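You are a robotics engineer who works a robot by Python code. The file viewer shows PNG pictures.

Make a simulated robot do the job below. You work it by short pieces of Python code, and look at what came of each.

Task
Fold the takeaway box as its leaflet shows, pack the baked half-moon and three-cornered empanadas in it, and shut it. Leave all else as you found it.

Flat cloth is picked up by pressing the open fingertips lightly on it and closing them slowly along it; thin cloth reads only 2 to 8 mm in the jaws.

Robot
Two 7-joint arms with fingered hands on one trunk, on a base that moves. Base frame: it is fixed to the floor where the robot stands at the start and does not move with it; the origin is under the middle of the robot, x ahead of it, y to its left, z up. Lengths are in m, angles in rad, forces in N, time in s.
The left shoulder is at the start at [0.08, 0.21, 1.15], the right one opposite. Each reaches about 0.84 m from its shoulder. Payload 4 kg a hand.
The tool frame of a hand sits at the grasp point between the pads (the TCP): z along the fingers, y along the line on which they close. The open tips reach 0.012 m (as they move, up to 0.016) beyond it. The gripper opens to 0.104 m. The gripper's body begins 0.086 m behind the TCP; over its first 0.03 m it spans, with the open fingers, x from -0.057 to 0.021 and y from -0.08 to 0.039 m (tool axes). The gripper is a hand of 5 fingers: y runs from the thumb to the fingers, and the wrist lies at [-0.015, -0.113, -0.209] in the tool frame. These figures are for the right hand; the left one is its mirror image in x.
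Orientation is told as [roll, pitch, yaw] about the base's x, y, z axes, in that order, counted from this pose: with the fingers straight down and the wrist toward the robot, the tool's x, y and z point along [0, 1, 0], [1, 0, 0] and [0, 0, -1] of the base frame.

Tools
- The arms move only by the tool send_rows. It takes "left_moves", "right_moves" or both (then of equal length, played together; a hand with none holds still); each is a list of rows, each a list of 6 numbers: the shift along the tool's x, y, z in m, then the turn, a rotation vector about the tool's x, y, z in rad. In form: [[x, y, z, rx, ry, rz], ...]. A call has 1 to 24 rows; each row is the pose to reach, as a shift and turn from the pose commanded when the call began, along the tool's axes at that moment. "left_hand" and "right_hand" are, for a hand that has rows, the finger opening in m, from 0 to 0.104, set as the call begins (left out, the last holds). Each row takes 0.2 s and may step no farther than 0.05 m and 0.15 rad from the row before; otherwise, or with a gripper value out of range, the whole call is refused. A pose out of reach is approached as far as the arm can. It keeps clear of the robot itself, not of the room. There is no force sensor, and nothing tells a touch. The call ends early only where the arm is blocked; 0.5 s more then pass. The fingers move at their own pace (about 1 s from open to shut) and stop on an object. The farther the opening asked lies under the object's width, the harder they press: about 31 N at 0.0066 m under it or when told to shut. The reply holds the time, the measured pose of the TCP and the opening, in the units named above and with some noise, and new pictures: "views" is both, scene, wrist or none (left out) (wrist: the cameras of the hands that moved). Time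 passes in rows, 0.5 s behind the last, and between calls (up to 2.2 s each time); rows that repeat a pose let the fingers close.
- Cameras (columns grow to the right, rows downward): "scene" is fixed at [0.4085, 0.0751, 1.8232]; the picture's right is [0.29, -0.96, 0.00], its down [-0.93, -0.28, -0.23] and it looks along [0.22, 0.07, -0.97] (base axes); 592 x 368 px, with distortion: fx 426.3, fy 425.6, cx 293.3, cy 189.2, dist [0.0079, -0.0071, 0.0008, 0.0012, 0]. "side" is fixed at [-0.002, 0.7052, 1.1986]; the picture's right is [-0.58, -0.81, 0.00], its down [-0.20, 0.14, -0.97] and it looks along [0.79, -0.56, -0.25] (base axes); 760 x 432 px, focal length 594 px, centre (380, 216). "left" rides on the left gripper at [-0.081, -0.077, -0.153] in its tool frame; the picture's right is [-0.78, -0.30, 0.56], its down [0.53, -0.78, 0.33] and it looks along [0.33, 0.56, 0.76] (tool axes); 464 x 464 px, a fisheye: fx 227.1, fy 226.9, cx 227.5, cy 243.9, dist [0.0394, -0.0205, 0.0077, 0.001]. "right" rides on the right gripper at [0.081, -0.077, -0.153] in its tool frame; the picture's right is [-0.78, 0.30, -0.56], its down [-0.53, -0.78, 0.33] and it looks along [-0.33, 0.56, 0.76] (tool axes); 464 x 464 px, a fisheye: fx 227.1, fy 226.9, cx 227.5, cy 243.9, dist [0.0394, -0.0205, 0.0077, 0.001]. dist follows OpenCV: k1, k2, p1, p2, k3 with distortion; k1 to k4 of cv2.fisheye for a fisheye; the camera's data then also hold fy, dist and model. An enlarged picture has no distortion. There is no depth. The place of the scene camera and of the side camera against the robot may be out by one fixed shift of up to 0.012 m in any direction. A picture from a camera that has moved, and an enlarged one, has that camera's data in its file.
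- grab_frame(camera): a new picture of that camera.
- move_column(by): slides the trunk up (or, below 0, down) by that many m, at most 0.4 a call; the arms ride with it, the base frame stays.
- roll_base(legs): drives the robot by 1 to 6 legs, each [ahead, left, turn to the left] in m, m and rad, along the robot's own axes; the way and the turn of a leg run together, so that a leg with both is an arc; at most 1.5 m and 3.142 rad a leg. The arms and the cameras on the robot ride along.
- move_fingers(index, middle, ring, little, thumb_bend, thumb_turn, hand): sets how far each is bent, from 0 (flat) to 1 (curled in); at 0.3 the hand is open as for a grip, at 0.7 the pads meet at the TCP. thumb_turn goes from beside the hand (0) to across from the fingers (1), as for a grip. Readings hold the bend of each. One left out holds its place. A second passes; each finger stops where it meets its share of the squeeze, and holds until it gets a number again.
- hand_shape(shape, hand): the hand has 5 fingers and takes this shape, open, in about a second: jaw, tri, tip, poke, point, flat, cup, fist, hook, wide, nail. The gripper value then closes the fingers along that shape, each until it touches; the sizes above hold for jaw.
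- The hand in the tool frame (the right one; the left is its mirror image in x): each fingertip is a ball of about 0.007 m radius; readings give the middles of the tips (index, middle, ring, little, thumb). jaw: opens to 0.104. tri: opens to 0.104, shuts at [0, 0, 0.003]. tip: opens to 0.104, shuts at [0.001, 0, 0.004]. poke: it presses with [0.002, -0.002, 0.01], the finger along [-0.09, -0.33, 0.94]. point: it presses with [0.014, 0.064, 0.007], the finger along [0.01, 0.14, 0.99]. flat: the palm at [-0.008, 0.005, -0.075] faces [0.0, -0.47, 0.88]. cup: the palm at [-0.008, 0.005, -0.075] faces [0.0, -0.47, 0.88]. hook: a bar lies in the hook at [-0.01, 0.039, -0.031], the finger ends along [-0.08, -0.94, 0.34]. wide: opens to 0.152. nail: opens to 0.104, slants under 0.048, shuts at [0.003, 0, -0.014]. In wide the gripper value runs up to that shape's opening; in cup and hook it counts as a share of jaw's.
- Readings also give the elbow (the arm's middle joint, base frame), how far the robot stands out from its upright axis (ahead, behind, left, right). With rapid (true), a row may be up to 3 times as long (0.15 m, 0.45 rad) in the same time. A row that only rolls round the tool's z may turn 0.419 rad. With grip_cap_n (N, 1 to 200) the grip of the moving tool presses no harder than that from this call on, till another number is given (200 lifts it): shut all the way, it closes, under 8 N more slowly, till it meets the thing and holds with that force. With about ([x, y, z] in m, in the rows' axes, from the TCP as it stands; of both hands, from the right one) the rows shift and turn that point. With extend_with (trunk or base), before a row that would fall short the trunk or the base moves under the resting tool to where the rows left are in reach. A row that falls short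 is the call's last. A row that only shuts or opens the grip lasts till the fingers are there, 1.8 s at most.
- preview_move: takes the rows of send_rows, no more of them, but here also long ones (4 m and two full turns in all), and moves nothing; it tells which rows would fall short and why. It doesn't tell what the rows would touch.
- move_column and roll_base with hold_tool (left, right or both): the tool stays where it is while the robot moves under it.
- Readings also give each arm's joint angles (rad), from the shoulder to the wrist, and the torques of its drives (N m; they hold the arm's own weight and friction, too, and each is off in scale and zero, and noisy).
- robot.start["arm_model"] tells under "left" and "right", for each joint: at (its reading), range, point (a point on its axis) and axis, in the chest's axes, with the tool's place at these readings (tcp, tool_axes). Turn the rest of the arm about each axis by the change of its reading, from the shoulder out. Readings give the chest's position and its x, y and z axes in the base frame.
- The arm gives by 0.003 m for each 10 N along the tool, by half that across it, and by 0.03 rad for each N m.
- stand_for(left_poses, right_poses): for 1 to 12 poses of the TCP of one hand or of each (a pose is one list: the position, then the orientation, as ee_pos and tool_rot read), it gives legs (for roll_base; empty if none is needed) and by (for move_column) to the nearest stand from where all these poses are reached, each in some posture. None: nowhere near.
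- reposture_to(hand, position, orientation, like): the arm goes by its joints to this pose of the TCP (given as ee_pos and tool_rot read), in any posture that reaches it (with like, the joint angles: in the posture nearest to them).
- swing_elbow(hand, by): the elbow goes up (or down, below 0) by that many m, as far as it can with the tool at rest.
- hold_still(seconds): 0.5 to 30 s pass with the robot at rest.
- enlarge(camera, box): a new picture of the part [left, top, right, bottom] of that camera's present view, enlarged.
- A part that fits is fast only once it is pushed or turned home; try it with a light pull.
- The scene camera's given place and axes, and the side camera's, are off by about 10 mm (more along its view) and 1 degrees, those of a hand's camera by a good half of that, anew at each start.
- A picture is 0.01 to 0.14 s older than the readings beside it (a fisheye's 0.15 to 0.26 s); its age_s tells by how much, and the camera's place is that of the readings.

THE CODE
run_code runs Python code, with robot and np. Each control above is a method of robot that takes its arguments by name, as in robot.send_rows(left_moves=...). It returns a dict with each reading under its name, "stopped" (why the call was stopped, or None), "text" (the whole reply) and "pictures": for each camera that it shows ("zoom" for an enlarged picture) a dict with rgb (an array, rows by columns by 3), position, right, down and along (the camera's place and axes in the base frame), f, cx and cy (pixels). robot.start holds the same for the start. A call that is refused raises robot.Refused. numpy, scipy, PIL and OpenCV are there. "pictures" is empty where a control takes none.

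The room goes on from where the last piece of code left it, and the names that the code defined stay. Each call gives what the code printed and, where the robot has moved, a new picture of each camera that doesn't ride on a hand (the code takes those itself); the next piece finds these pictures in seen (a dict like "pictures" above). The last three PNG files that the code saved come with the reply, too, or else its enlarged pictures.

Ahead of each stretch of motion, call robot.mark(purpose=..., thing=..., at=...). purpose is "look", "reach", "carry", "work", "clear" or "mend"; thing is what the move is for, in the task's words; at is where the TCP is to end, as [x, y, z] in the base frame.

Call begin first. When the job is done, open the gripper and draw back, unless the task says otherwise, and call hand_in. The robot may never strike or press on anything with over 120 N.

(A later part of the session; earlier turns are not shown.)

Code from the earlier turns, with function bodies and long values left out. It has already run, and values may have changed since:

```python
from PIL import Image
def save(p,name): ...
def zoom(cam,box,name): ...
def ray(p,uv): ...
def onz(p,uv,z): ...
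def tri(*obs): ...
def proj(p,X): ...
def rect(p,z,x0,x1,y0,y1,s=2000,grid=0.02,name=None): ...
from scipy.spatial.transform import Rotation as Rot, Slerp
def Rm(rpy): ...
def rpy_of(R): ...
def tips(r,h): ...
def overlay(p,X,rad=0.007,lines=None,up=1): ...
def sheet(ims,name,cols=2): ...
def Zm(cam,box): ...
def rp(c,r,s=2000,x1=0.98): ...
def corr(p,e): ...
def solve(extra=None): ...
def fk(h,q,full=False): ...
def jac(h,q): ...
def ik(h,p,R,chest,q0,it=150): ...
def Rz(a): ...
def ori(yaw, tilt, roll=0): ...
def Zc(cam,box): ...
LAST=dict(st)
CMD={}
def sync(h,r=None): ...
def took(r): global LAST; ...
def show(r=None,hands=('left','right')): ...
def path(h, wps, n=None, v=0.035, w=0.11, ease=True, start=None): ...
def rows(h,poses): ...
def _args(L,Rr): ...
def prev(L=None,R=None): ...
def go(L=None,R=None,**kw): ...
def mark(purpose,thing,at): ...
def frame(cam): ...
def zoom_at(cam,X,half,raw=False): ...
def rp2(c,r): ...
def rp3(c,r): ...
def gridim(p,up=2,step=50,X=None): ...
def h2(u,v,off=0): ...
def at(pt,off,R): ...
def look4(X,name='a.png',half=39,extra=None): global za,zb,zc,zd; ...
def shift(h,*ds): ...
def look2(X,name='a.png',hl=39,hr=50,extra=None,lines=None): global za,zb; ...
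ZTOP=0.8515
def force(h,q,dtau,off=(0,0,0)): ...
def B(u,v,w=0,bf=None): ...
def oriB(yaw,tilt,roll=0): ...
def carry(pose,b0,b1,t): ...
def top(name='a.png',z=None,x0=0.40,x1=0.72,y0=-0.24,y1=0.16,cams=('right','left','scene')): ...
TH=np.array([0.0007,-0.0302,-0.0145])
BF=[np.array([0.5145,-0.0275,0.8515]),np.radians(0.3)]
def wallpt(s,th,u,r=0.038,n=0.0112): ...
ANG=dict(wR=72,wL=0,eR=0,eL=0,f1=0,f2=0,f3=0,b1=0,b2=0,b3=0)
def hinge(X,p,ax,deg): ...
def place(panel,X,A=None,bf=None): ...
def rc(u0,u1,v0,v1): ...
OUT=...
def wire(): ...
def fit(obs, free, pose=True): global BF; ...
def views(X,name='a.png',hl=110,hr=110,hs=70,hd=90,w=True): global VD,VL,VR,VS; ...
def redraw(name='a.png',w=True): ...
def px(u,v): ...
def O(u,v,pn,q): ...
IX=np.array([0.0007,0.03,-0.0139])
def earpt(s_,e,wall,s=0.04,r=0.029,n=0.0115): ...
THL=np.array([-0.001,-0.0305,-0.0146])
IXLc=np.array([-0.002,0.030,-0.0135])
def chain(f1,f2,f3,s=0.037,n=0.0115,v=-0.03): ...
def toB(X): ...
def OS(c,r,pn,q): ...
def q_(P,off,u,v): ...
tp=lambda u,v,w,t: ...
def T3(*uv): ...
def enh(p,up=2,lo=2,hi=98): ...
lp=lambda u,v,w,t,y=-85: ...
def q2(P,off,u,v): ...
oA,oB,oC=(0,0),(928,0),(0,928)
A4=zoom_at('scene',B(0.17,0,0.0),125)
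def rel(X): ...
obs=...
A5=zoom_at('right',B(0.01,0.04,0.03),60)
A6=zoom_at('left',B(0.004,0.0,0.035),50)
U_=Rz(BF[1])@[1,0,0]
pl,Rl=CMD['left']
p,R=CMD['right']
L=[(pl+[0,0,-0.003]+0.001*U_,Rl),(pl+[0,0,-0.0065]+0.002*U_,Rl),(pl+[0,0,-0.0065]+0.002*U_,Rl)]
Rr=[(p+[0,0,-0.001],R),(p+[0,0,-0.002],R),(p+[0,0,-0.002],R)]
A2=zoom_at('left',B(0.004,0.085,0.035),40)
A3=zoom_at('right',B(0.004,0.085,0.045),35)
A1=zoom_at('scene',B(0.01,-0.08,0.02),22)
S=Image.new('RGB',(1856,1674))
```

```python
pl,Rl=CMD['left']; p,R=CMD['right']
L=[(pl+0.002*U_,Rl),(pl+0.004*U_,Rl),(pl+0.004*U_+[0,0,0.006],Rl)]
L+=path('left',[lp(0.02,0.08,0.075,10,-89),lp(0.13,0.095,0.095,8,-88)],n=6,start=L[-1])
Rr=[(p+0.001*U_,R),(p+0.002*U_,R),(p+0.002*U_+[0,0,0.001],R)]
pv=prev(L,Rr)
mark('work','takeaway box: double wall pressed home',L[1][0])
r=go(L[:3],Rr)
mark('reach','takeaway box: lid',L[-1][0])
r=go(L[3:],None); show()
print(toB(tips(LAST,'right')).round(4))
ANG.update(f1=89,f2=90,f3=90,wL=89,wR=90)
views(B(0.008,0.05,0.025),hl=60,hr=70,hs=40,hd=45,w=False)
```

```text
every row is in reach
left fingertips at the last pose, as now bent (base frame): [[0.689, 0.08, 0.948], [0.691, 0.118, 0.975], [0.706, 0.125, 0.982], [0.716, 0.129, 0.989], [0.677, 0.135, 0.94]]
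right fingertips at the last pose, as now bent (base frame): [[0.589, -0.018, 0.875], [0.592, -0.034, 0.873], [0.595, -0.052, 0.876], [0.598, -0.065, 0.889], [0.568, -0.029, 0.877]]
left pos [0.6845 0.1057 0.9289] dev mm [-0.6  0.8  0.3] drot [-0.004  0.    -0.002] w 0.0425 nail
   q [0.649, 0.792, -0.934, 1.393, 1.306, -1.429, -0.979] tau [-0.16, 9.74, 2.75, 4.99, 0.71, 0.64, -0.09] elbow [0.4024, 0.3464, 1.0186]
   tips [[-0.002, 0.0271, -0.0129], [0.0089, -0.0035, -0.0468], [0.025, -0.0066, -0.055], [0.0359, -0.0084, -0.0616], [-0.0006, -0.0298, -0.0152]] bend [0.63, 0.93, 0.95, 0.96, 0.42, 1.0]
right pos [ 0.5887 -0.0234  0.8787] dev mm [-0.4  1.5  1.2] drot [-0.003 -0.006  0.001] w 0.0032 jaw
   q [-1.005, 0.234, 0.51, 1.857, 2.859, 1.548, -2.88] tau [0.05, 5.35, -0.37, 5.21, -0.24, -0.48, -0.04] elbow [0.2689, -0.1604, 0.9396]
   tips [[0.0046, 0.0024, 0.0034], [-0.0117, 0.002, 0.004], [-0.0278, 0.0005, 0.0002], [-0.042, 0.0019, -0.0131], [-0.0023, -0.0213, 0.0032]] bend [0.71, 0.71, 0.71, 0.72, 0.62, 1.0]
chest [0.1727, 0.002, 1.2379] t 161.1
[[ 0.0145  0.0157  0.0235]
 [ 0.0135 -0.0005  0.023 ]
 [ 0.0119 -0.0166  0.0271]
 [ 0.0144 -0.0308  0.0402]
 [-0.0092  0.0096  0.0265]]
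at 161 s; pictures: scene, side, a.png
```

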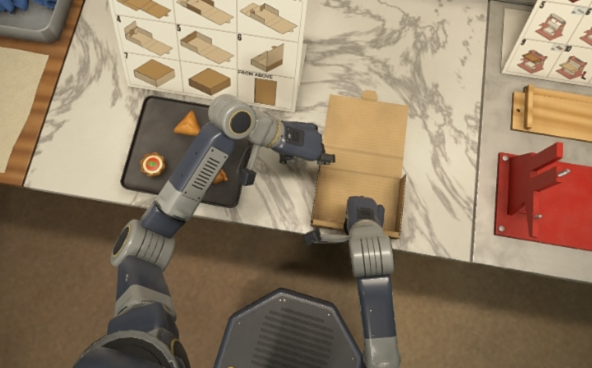

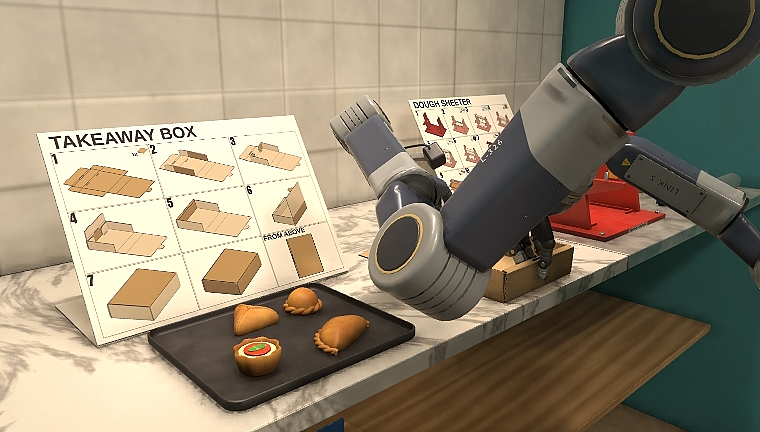

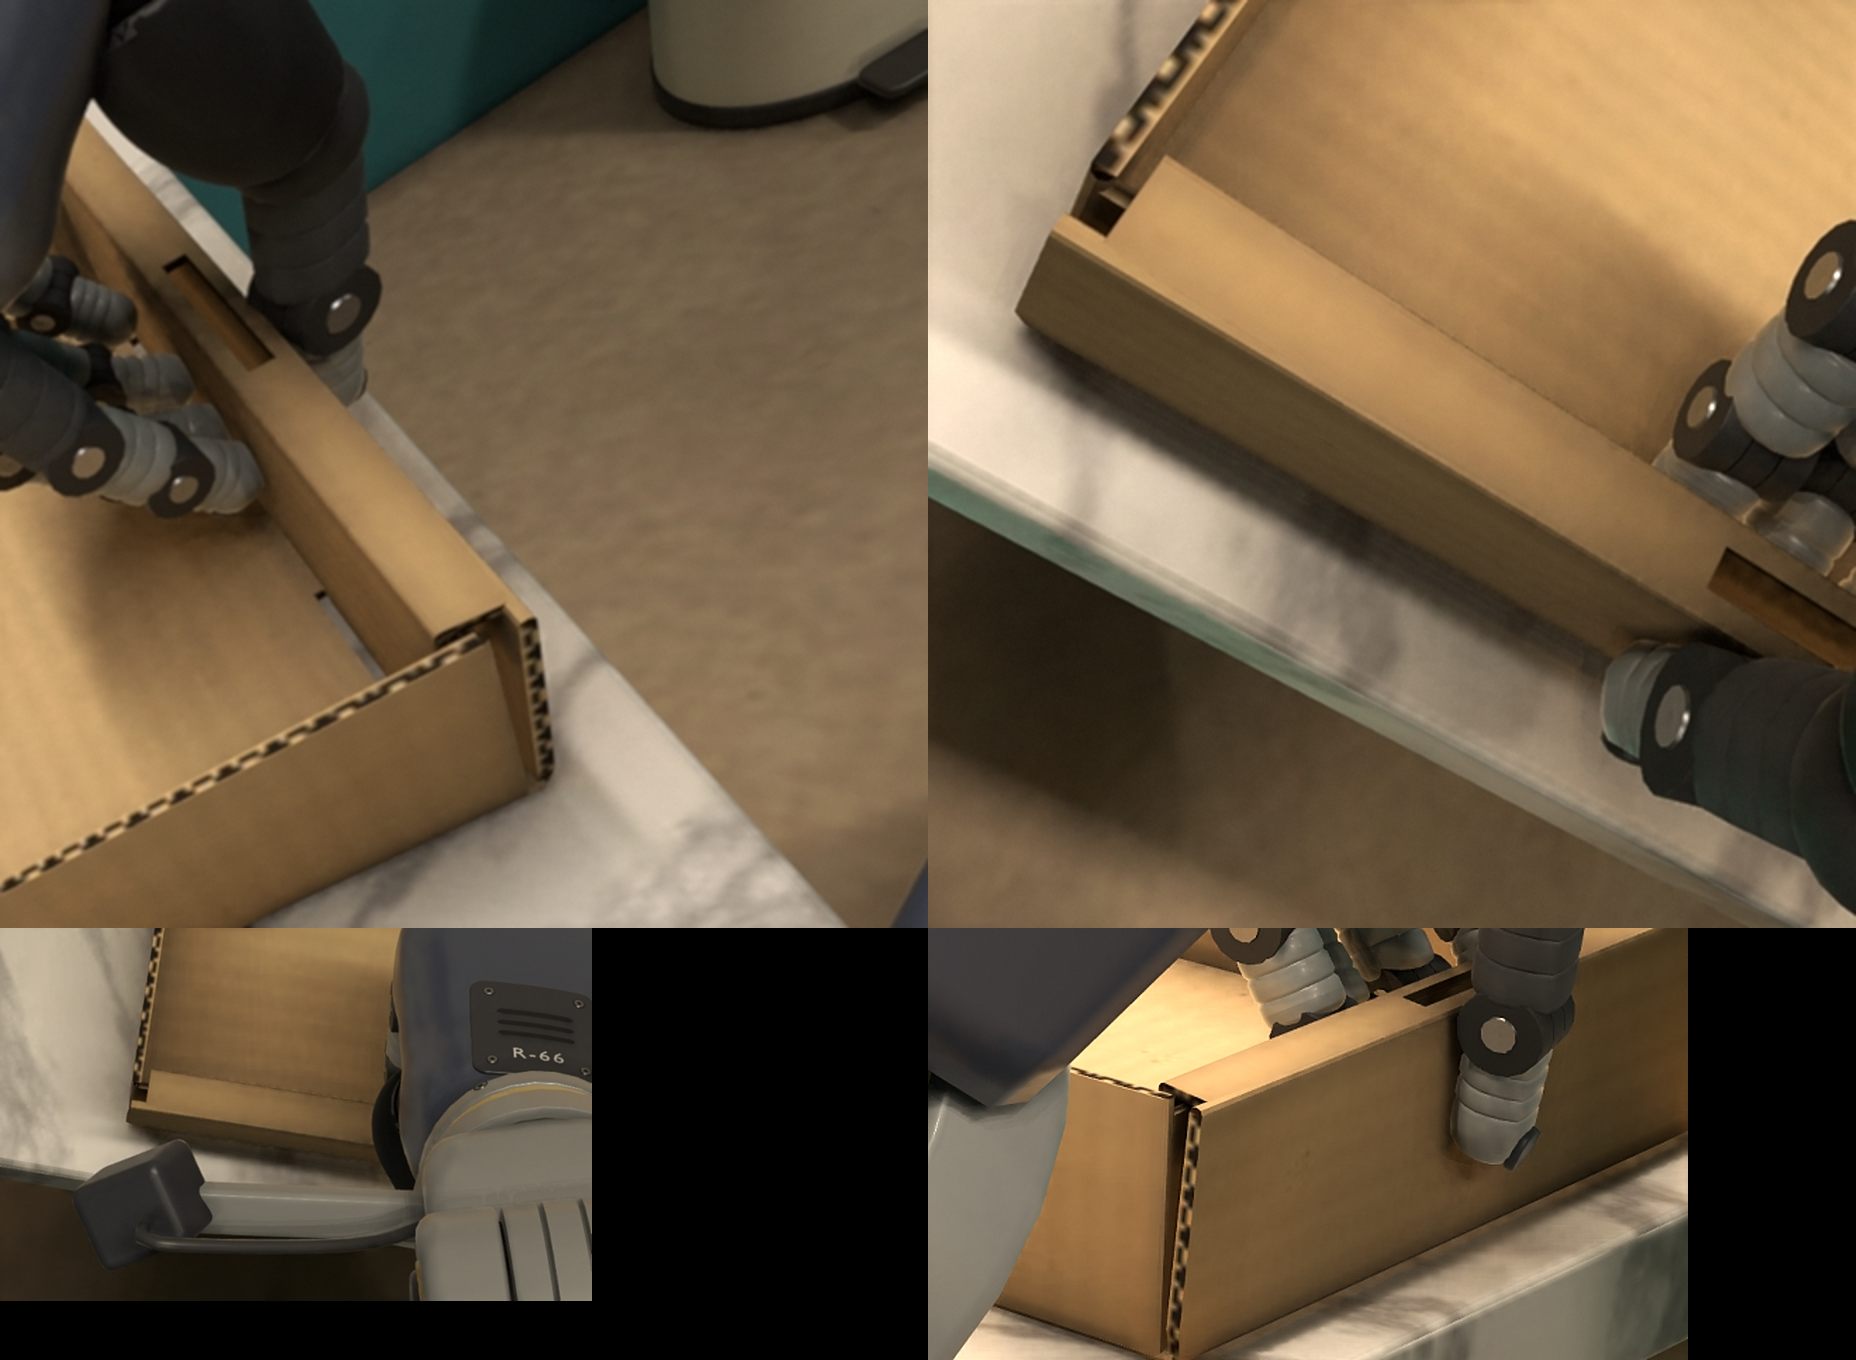

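```python
for nm,uv in {'wall top outer':[(1172,1098),(1092,166),(491,642),(131,1096)],'rim rear':[(1160,1084),(1167,156),(435,634),(151,1070)],'front top inner':[(1190,1106),(1067,215),(524,622),(131,1102)],'rim front':[(1208,1100),(1106,237),(503,604),(146,1104)],'front bottom':[(1017,312),(553,778)]}.items():
    X=T3(*uv); print(nm,toB(X[0]).round(4),np.round(X[1],4))
A2=zoom_at('left',B(0.012,0.045,0.003),18);A3=zoom_at('side',B(0.004,0.09,0.04),20);A1=zoom_at('left',B(0.012,-0.05,0.003),30)
S=Image.new('RGB',(1856,1800));S.paste(overlay(A2,None,up=2),(0,0));S.paste(overlay(A1,None,up=2),(928,0));S.paste(overlay(A3,None,up=2),(0,928));S.save('b.png')
```

```text
wall top outer [0.0078 0.0984 0.0463] [0.0003 0.001  0.0025 0.0036]
rim rear [0.0138 0.0932 0.0467] [0.0002 0.0007 0.0019 0.0019]
front top inner [0.004  0.0981 0.0458] [0.0003 0.001  0.0017 0.002 ]
rim front [0.0038 0.0937 0.0459] [0.0004 0.0006 0.0021 0.0019]
front bottom [ 0.0056  0.0968 -0.0023] [0.001 0.001]
at 161 s; pictures: b.png
```

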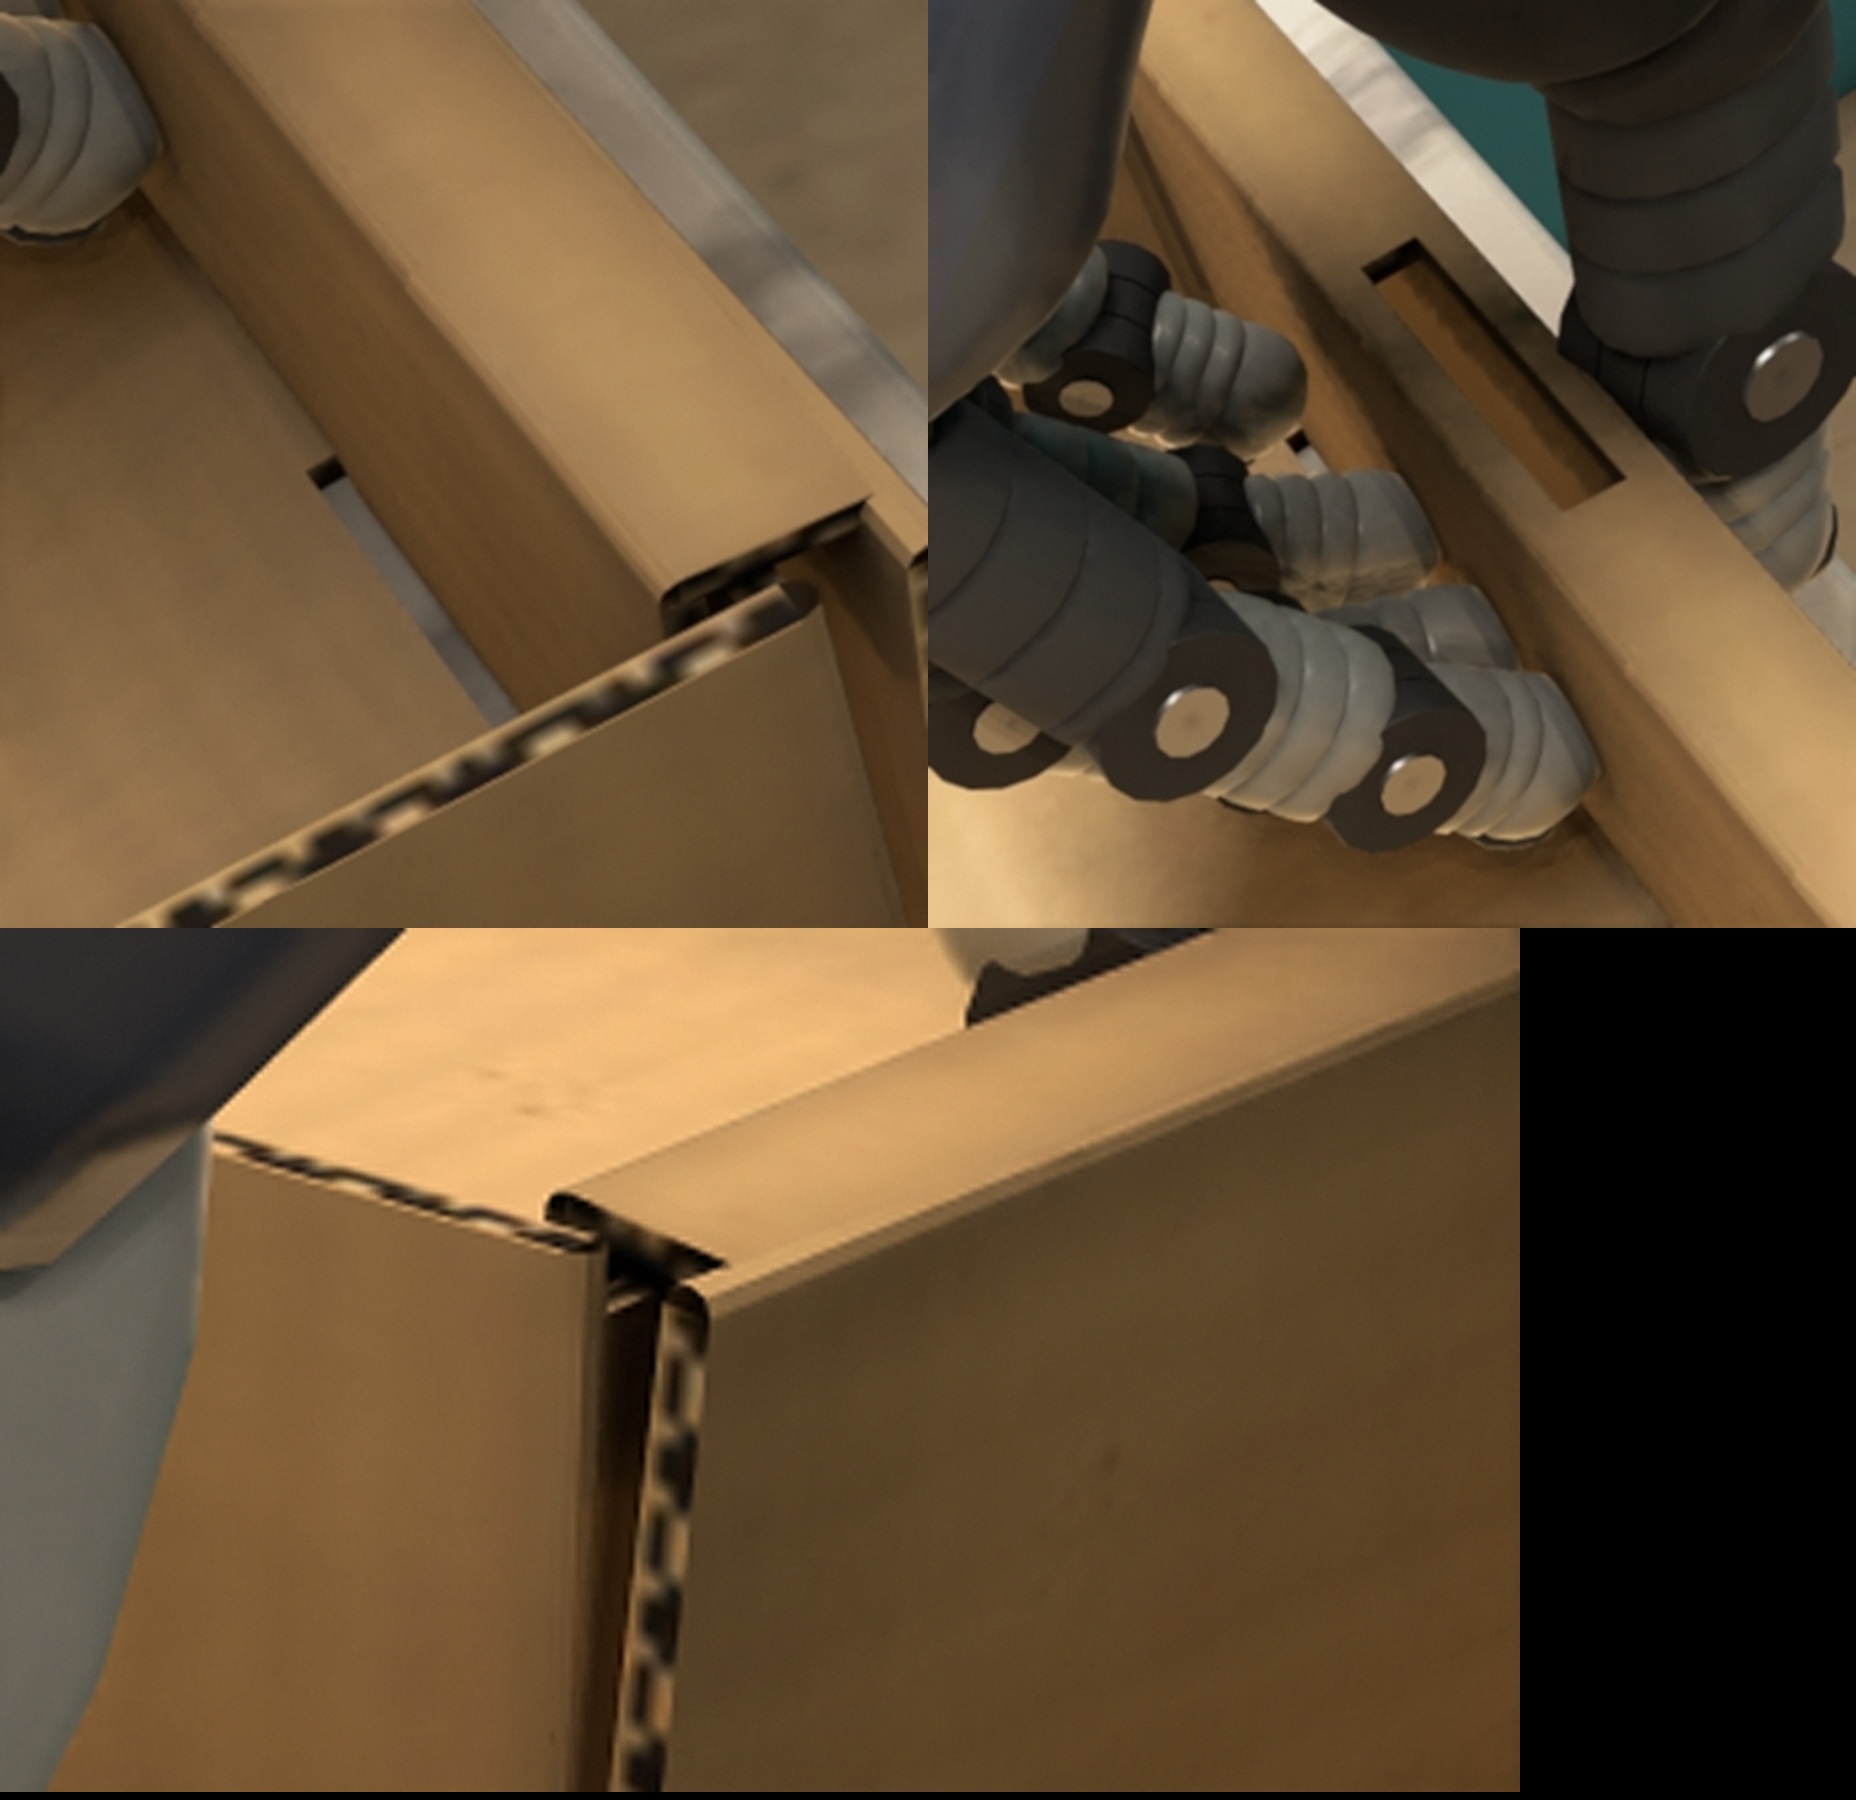

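```python
A1=zoom_at('scene',B(0.17,0,0.0),125)
overlay(A1,None,lines=wire(),up=3).save('b.png')
print(TH,THL,IX,IXLc)
```

```text
[ 0.0007 -0.0302 -0.0145] [-0.001  -0.0305 -0.0146] [ 0.0007  0.03   -0.0139] [-0.002   0.03   -0.0135]
at 161 s; pictures: b.png
```

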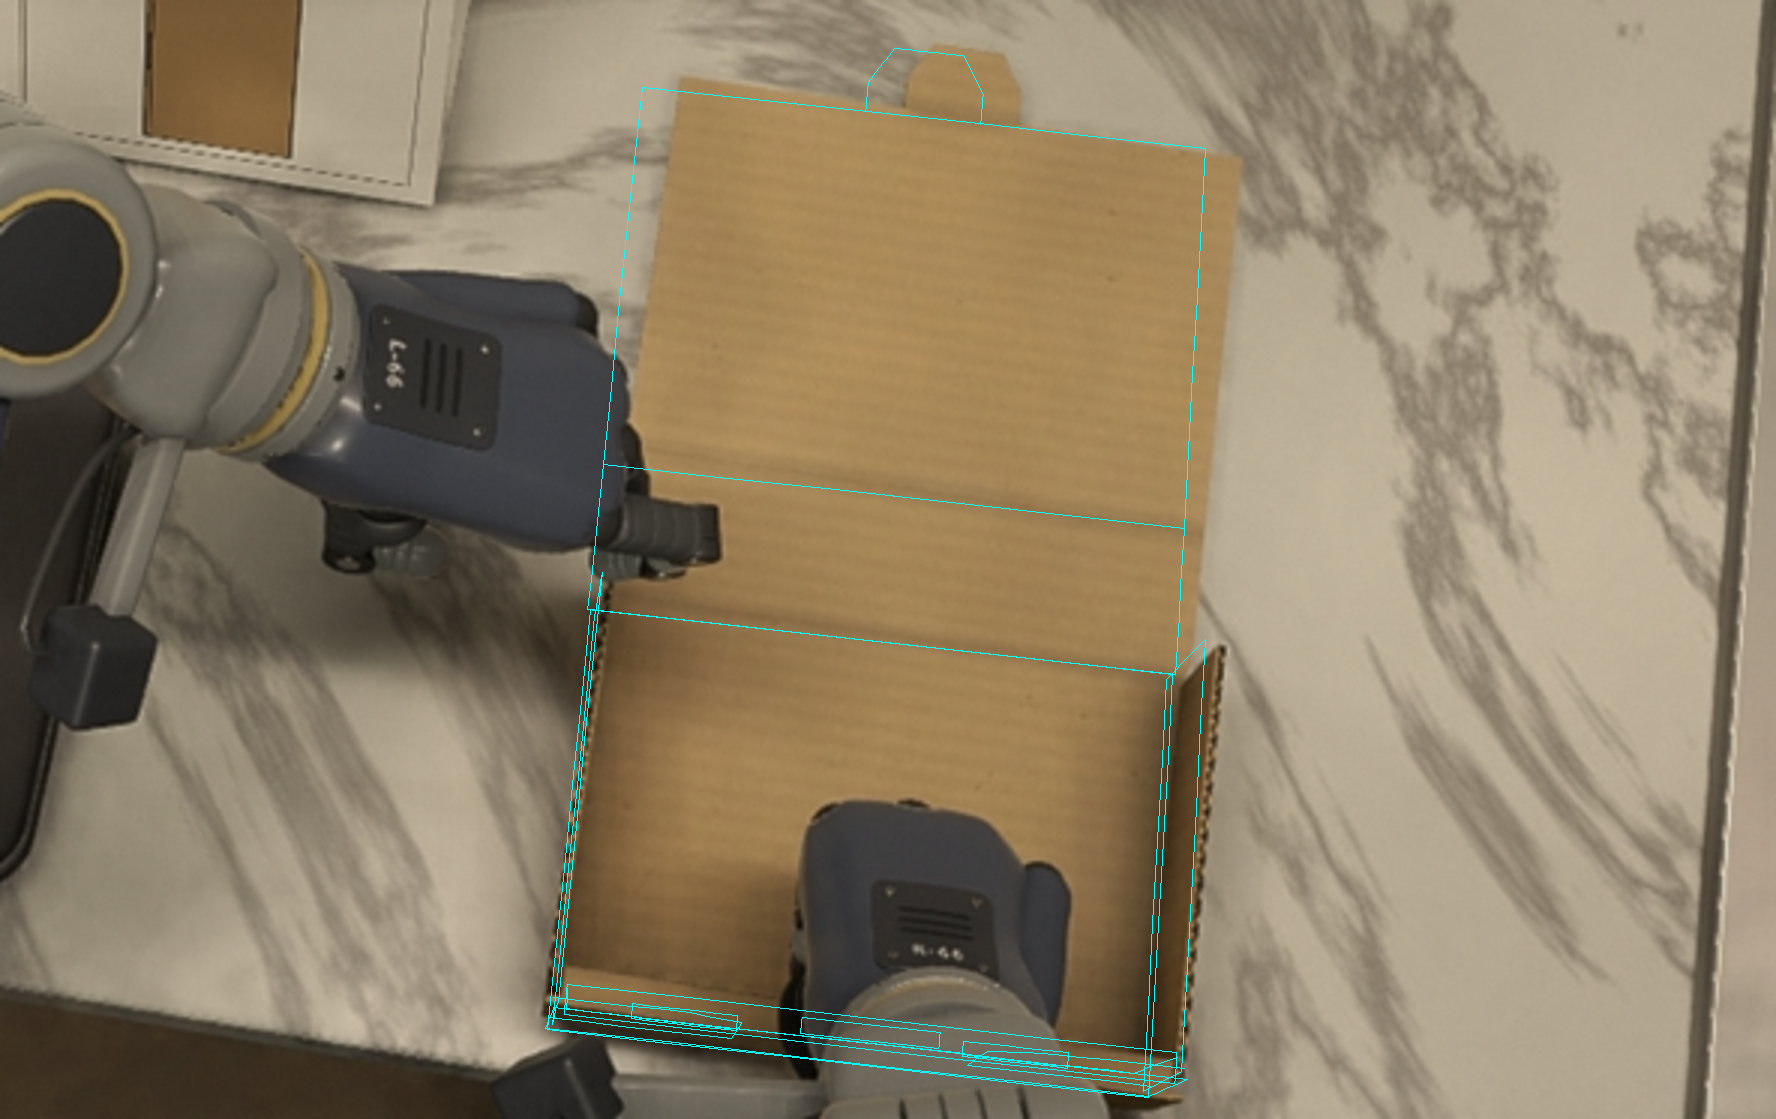

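```python
def q3(P,u,v,k=3): return (P,((u+.5)/k-.5,(v+.5)/k-.5))
ANG.update(f1=86.5,f2=89,f3=92,wL=88,wR=91)
fit([(*q3(A1,681,77),'b2',(0.331,0.098,0)),(*q3(A1,1243,158),'b2',(0.331,-0.098,0)),(*q3(A1,1223,647),'wR',(0.14,-0.146,-0.001)),O(1172,1098,'wL',(0.002,0.146,-0.003)),O(1092,166,'wL',(0.002,0.146,-0.003)),O(1017,312,'f1',(-0.001,0.097,-0.003))],['wR'])
U_=Rz(BF[1])@[1,0,0]; V_=Rz(BF[1])@[0,1,0]; W_=np.array([0,0,1.])
def rotv(a): return Rot.from_rotvec(-np.radians(a)*V_).as_matrix()   # +a lifts the +u side
def lidR(th,rho):
    t,r_=np.radians(th),np.radians(rho)
    y=np.sin(t)*U_-np.cos(t)*W_; a=np.cos(t)*U_+np.sin(t)*W_; z=-np.sin(r_)*V_-np.cos(r_)*a
    return np.c_[np.cross(y,z),y,z]
# leaflet plane
Pl=zoom_at('scene',[0.85,0.25,0.95],110); Pd=zoom_at('side',[0.87,0.2,1.0],130)
S=Image.new('RGB',(1520,1610));S.paste(overlay(Pl,None,up=2),(0,0));S.paste(overlay(Pd,None,up=2),(0,746));S.save('b.png')
print(toB(CMD['right'][0]),toB(np.array([0.827,0.174,0.85])))
```

```text
BF [ 0.5809 -0.0371  0.8515] 8.12 {'wR': np.float64(91.6)} res mm [0.3 0.3 0.3 0.8 1.5 1.6]
[0.0099 0.0109 0.026 ] [ 0.2735  0.1742 -0.0015]
at 161 s; pictures: b.png
```

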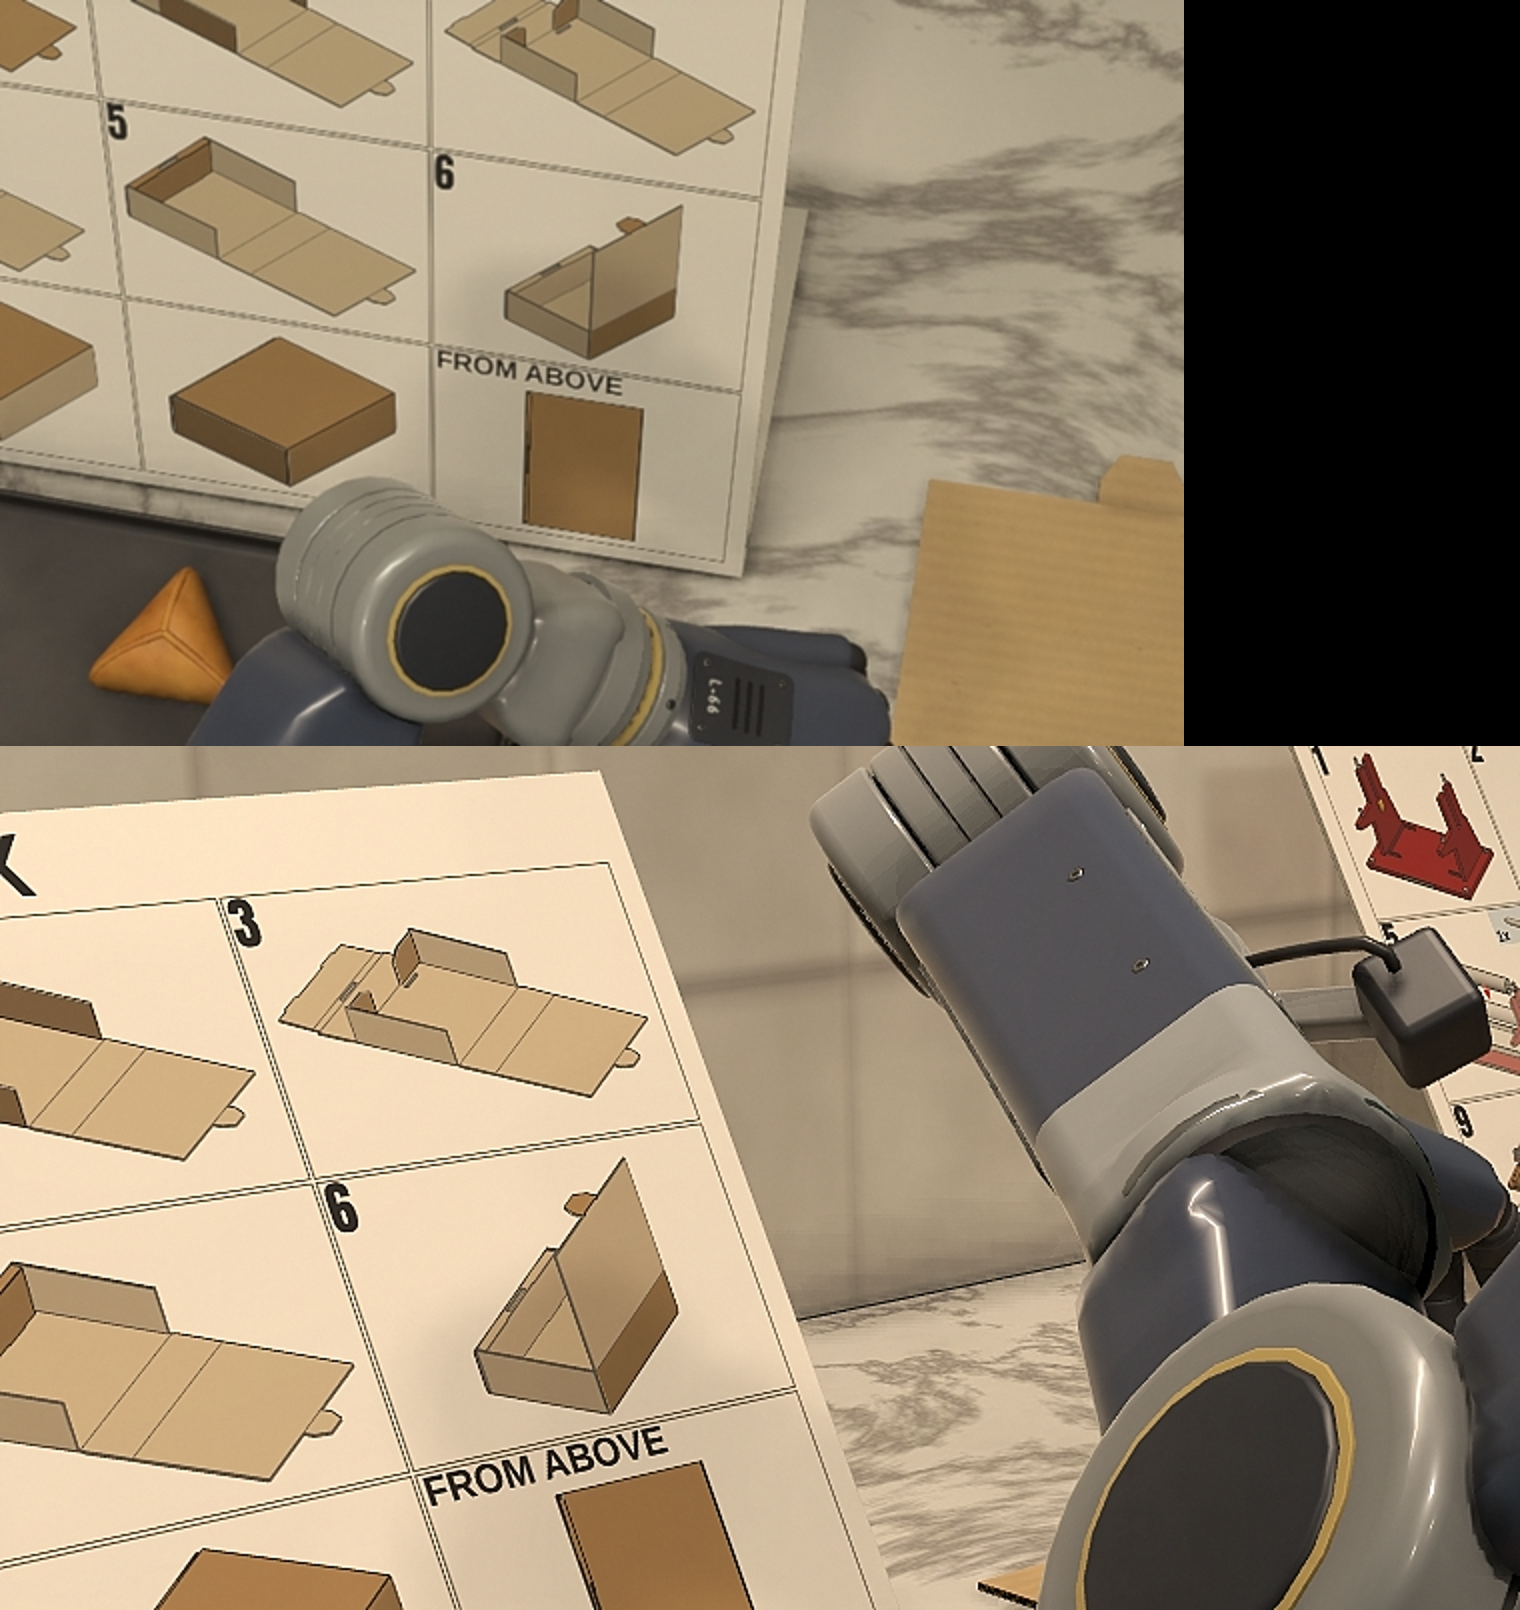

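```python
o,d=ray(*q2(Pd,(0,746),600,772)); t=(0.174-toB(o)[1])/(d@V_); LT=toB(o+t*d); print('leaflet top right',LT)
def leaf_u(w): return 0.2735+(LT[0]-0.2735)*w/LT[2]
HP=np.array([[x,y,z] for x in(-0.024,0.058) for y,z in((0.055,0.005),(0.06,-0.05),(0.039,-0.086),(-0.08,-0.086),(-0.08,-0.116),(0.02,-0.116))]+[[0,-0.06,0.01]]+[[-0.081+a,-0.077+b,-0.153+c] for a in(-.018,.018) for b in(-.018,.018) for c in(-.018,.018)]+[[0.015+a,-0.113+b,-0.209+c] for a,b,c in((.05,0,0),(-.05,0,0),(0,.05,0),(0,-.05,0),(0,0,-.05))])
def clear(L):
    m1=m2=9
    for p,R in L:
        X=toB(p+HP@R.T); m1=min(m1,X[:,2].min()); k=X[:,1]>0.165
        if k.any(): m2=min(m2,(leaf_u(X[k,2])-X[k,0]).min())
    print('min height',round(m1,3),'leaflet gap',round(m2,3))
E0=B(-0.002,0,-0.003)
def tipped(pose,a,dz=0): return (E0+rotv(a)@(pose[0]-E0)+[0,0,dz],rotv(a)@pose[1])
def lidpt(al,b1,b2,s,v,n=0):
    A=dict(ANG);A.update(b1=b1,b2=b2); X=place('b2',[(s,v,-0.0015+n)],A)[0]; return E0+rotv(al)@(X-E0)
R_flat=CMD['right']
for al,rho in ((36,95),(36,105),(42,100)):
    pre=(lidpt(al,0,0,0.308,0.128),lidR(al,rho)); gr=(lidpt(al,0,0,0.308,0.055),lidR(al,rho))
    p0,Rl0=CMD['left']; mid=Slerp([0,1],Rot.from_matrix([Rl0,pre[1]]))(0.35).as_matrix()
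    L=path('left',[(B(0.16,0.16,0.135),mid),pre],w=0.135)
    print(al,rho,len(L),toB(pre[0]).round(3),np.degrees(Rot.from_matrix(pre[1]@Rl0.T).magnitude()).round()); clear(L)
    Rr=[R_flat]*4+[tipped(R_flat,(al+4)*k,-0.002) for k in (lambda t:t-0.5*np.sin(2*np.pi*t)/(2*np.pi))(np.arange(1,11)/10)]
    pv=prev(L+[gr,(lidpt(0,90,10,0.308,0.055),lidR(100,rho))],Rr)
```

```text
leaflet top right [0.4215 0.174  0.2609]
36 95 21 [0.248 0.128 0.18 ] 154.0
min height 0.065 leaflet gap 0.056
every row is in reach
left fingertips at the last pose, as now bent (base frame): [[0.718, 0.052, 1.021], [0.685, 0.08, 1.002], [0.684, 0.087, 0.985], [0.684, 0.093, 0.973], [0.663, 0.046, 1.01]]
right fingertips at the last pose, as now bent (base frame): [[0.57, -0.021, 0.875], [0.573, -0.037, 0.874], [0.573, -0.054, 0.876], [0.569, -0.069, 0.888], [0.552, -0.031, 0.862]]
36 105 22 [0.248 0.128 0.18 ] 160.0
min height 0.064 leaflet gap 0.06
every row is in reach
left fingertips at the last pose, as now bent (base frame): [[0.719, 0.052, 1.019], [0.686, 0.078, 0.994], [0.686, 0.081, 0.976], [0.687, 0.085, 0.964], [0.663, 0.046, 1.007]]
right fingertips at the last pose, as now bent (base frame): [[0.57, -0.021, 0.875], [0.573, -0.037, 0.874], [0.573, -0.054, 0.876], [0.569, -0.069, 0.888], [0.552, -0.031, 0.862]]
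42 100 21 [0.227 0.128 0.206] 153.0
min height 0.064 leaflet gap 0.082
every row is in reach
left fingertips at the last pose, as now bent (base frame): [[0.718, 0.052, 1.02], [0.686, 0.079, 0.998], [0.685, 0.084, 0.98], [0.685, 0.089, 0.968], [0.663, 0.046, 1.008]]
right fingertips at the last pose, as now bent (base frame): [[0.567, -0.022, 0.874], [0.57, -0.037, 0.874], [0.57, -0.054, 0.875], [0.565, -0.069, 0.886], [0.551, -0.031, 0.86]]
at 161 s; pictures: scene, side
```

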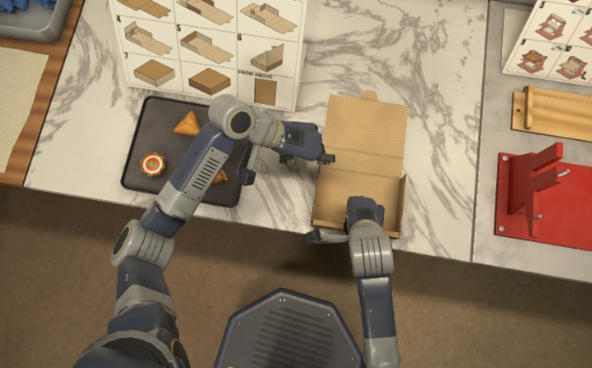

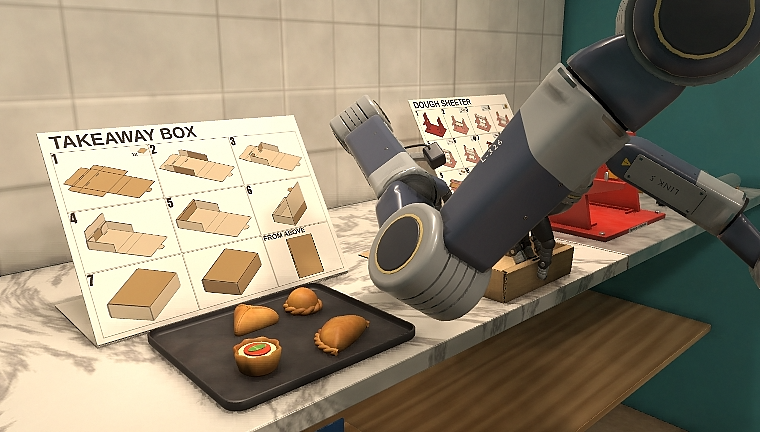

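```python
al,rho=36,88
pre=(lidpt(al,0,0,0.305,0.130),lidR(al,rho))
p0,Rl0=CMD['left']; mid=Slerp([0,1],Rot.from_matrix([Rl0,pre[1]]))(0.35).as_matrix()
L=path('left',[(B(0.165,0.165,0.135),mid),pre],w=0.135); clear(L)
print([round(toB(p+HP@R.T)[:,1].min(),3) for p,R in L])
n=len(L)
Rr=[R_flat]*(n-11)+[tipped(R_flat,(al+5)*k,-0.0015) for k in (lambda t:t-0.5*np.sin(2*np.pi*t)/(2*np.pi))(np.arange(1,11)/10)]
pv=prev(L,Rr)
if 'every row' in pv['text']:
    mark('reach','takeaway box: lid, with the box tipped to raise it',pre[0])
    took(robot.hand_shape(shape='jaw',hand='left'))
    r=go(L,Rr,left_hand=0.07,grip_cap_n=25); show()
    AL=al
    def wire():
        Ls=[]
        for pn,pl_ in OUT:
            X=place(pn,pl_); X=E0+(X-E0)@rotv(AL).T; Ls.append(np.concatenate([np.linspace(X[i],X[i+1],6) for i in range(len(X)-1)]))
        return Ls
    views(lidpt(al,0,0,0.25,0.05),hl=130,hr=130,hs=110,hd=150)
```

```text
min height 0.065 leaflet gap 0.054
[np.float64(0.074), np.float64(0.079), np.float64(0.085), np.float64(0.091), np.float64(0.097), np.float64(0.103), np.float64(0.107), np.float64(0.11), np.float64(0.112), np.float64(0.115), np.float64(0.118), np.float64(0.121), np.float64(0.123), np.float64(0.125), np.float64(0.127), np.float64(0.128), np.float64(0.128), np.float64(0.128), np.float64(0.127), np.float64(0.125), np.float64(0.12)]
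every row is in reach
left fingertips at the last pose, as now bent (base frame): [[0.822, 0.142, 1.009], [0.79, 0.173, 1.029], [0.775, 0.179, 1.022], [0.764, 0.185, 1.017], [0.787, 0.139, 1.055]]
right fingertips at the last pose, as now bent (base frame): [[0.57, -0.021, 0.875], [0.573, -0.037, 0.875], [0.573, -0.054, 0.877], [0.568, -0.069, 0.888], [0.552, -0.031, 0.863]]
Traceback (most recent call last):
  File "code103", line 13, in <module>
    r=go(L,Rr,left_hand=0.07,grip_cap_n=25); show()
  File "code14", line 40, in go
    r=robot.send_rows(**_args(L,R),**kw)
Refused: row 9 steps farther than a row can; nothing moved
at 163 s; pictures: scene, side
```

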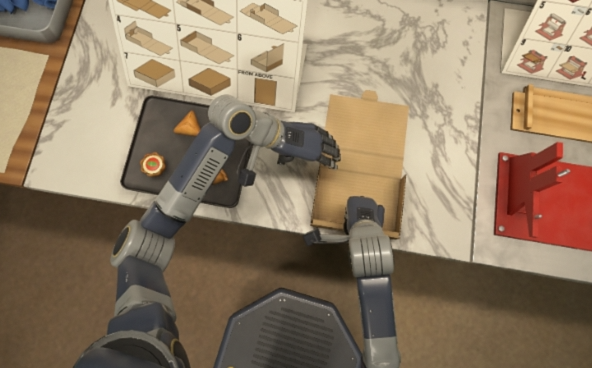

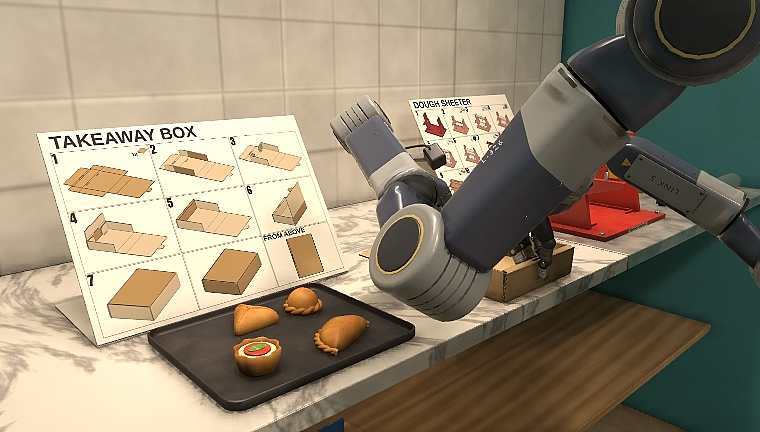

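```python
def steps(h,P):
    K=[CMD[h]]+list(P)
    return max(np.linalg.norm(K[i+1][0]-K[i][0]) for i in range(len(P))).round(3),round(max(Rot.from_matrix(K[i+1][1]@K[i][1].T).magnitude() for i in range(len(P))),3)
AL=0
def wire():
    Ls=[]
    for pn,pl_ in OUT:
        X=place(pn,pl_); X=E0+(X-E0)@rotv(AL).T; Ls.append(np.concatenate([np.linspace(X[i],X[i+1],6) for i in range(len(X)-1)]))
    return Ls
L=path('left',[(B(0.165,0.165,0.135),mid),pre],n=20,ease=False)
Rr=[R_flat]*10+[tipped(R_flat,(al+5)*k,-0.0015) for k in (lambda t:t-0.5*np.sin(2*np.pi*t)/(2*np.pi))(np.arange(1,11)/10)]
print(steps('left',L),steps('right',Rr))
r=go(L,Rr,left_hand=0.07,grip_cap_n=25); show()
AL=al
views(lidpt(al,0,0,0.25,0.05),hl=130,hr=130,hs=110,hd=150)
```

```text
(np.float64(0.014), 0.13) (np.float64(0.003), 0.105)
left pos [0.8054 0.1263 1.0293] dev mm [-0.1 -0.  -0.9] drot [ 0.001 -0.001 -0.002] w 0.0687 jaw
   q [0.604, 0.834, -0.674, 1.154, 1.379, -1.248, 1.353] tau [-0.16, 11.43, 2.47, 5.77, 0.97, 0.56, -0.04] elbow [0.4196, 0.3401, 1.024]
   tips [[-0.0067, 0.0416, 0.004], [0.0107, 0.0425, 0.0039], [0.0278, 0.0423, -0.0002], [0.043, 0.0442, -0.0134], [-0.0003, -0.0426, 0.0027]] bend [0.43, 0.43, 0.43, 0.43, 0.44, 0.99]
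right pos [ 0.5667 -0.026   0.8791] dev mm [-0.7  2.   2.4] drot [ 0.001 -0.009  0.001] w 0.0002 jaw
   q [-1.218, -0.375, 0.216, 1.948, 2.068, 0.922, -1.845] tau [0.06, -1.03, 0.49, 3.48, 0.05, 0.24, -0.21] elbow [0.2021, -0.327, 0.9654]
   tips [[0.0066, 0.0017, 0.0028], [-0.0086, 0.002, 0.0039], [-0.0281, 0.0013, 0.001], [-0.042, 0.0019, -0.0131], [-0.0011, -0.02, 0.0027]] bend [0.71, 0.71, 0.72, 0.72, 0.62, 1.0]
chest [0.1722, 0.0004, 1.2378] t 169.2
at 169 s; pictures: scene, side, a.png
```

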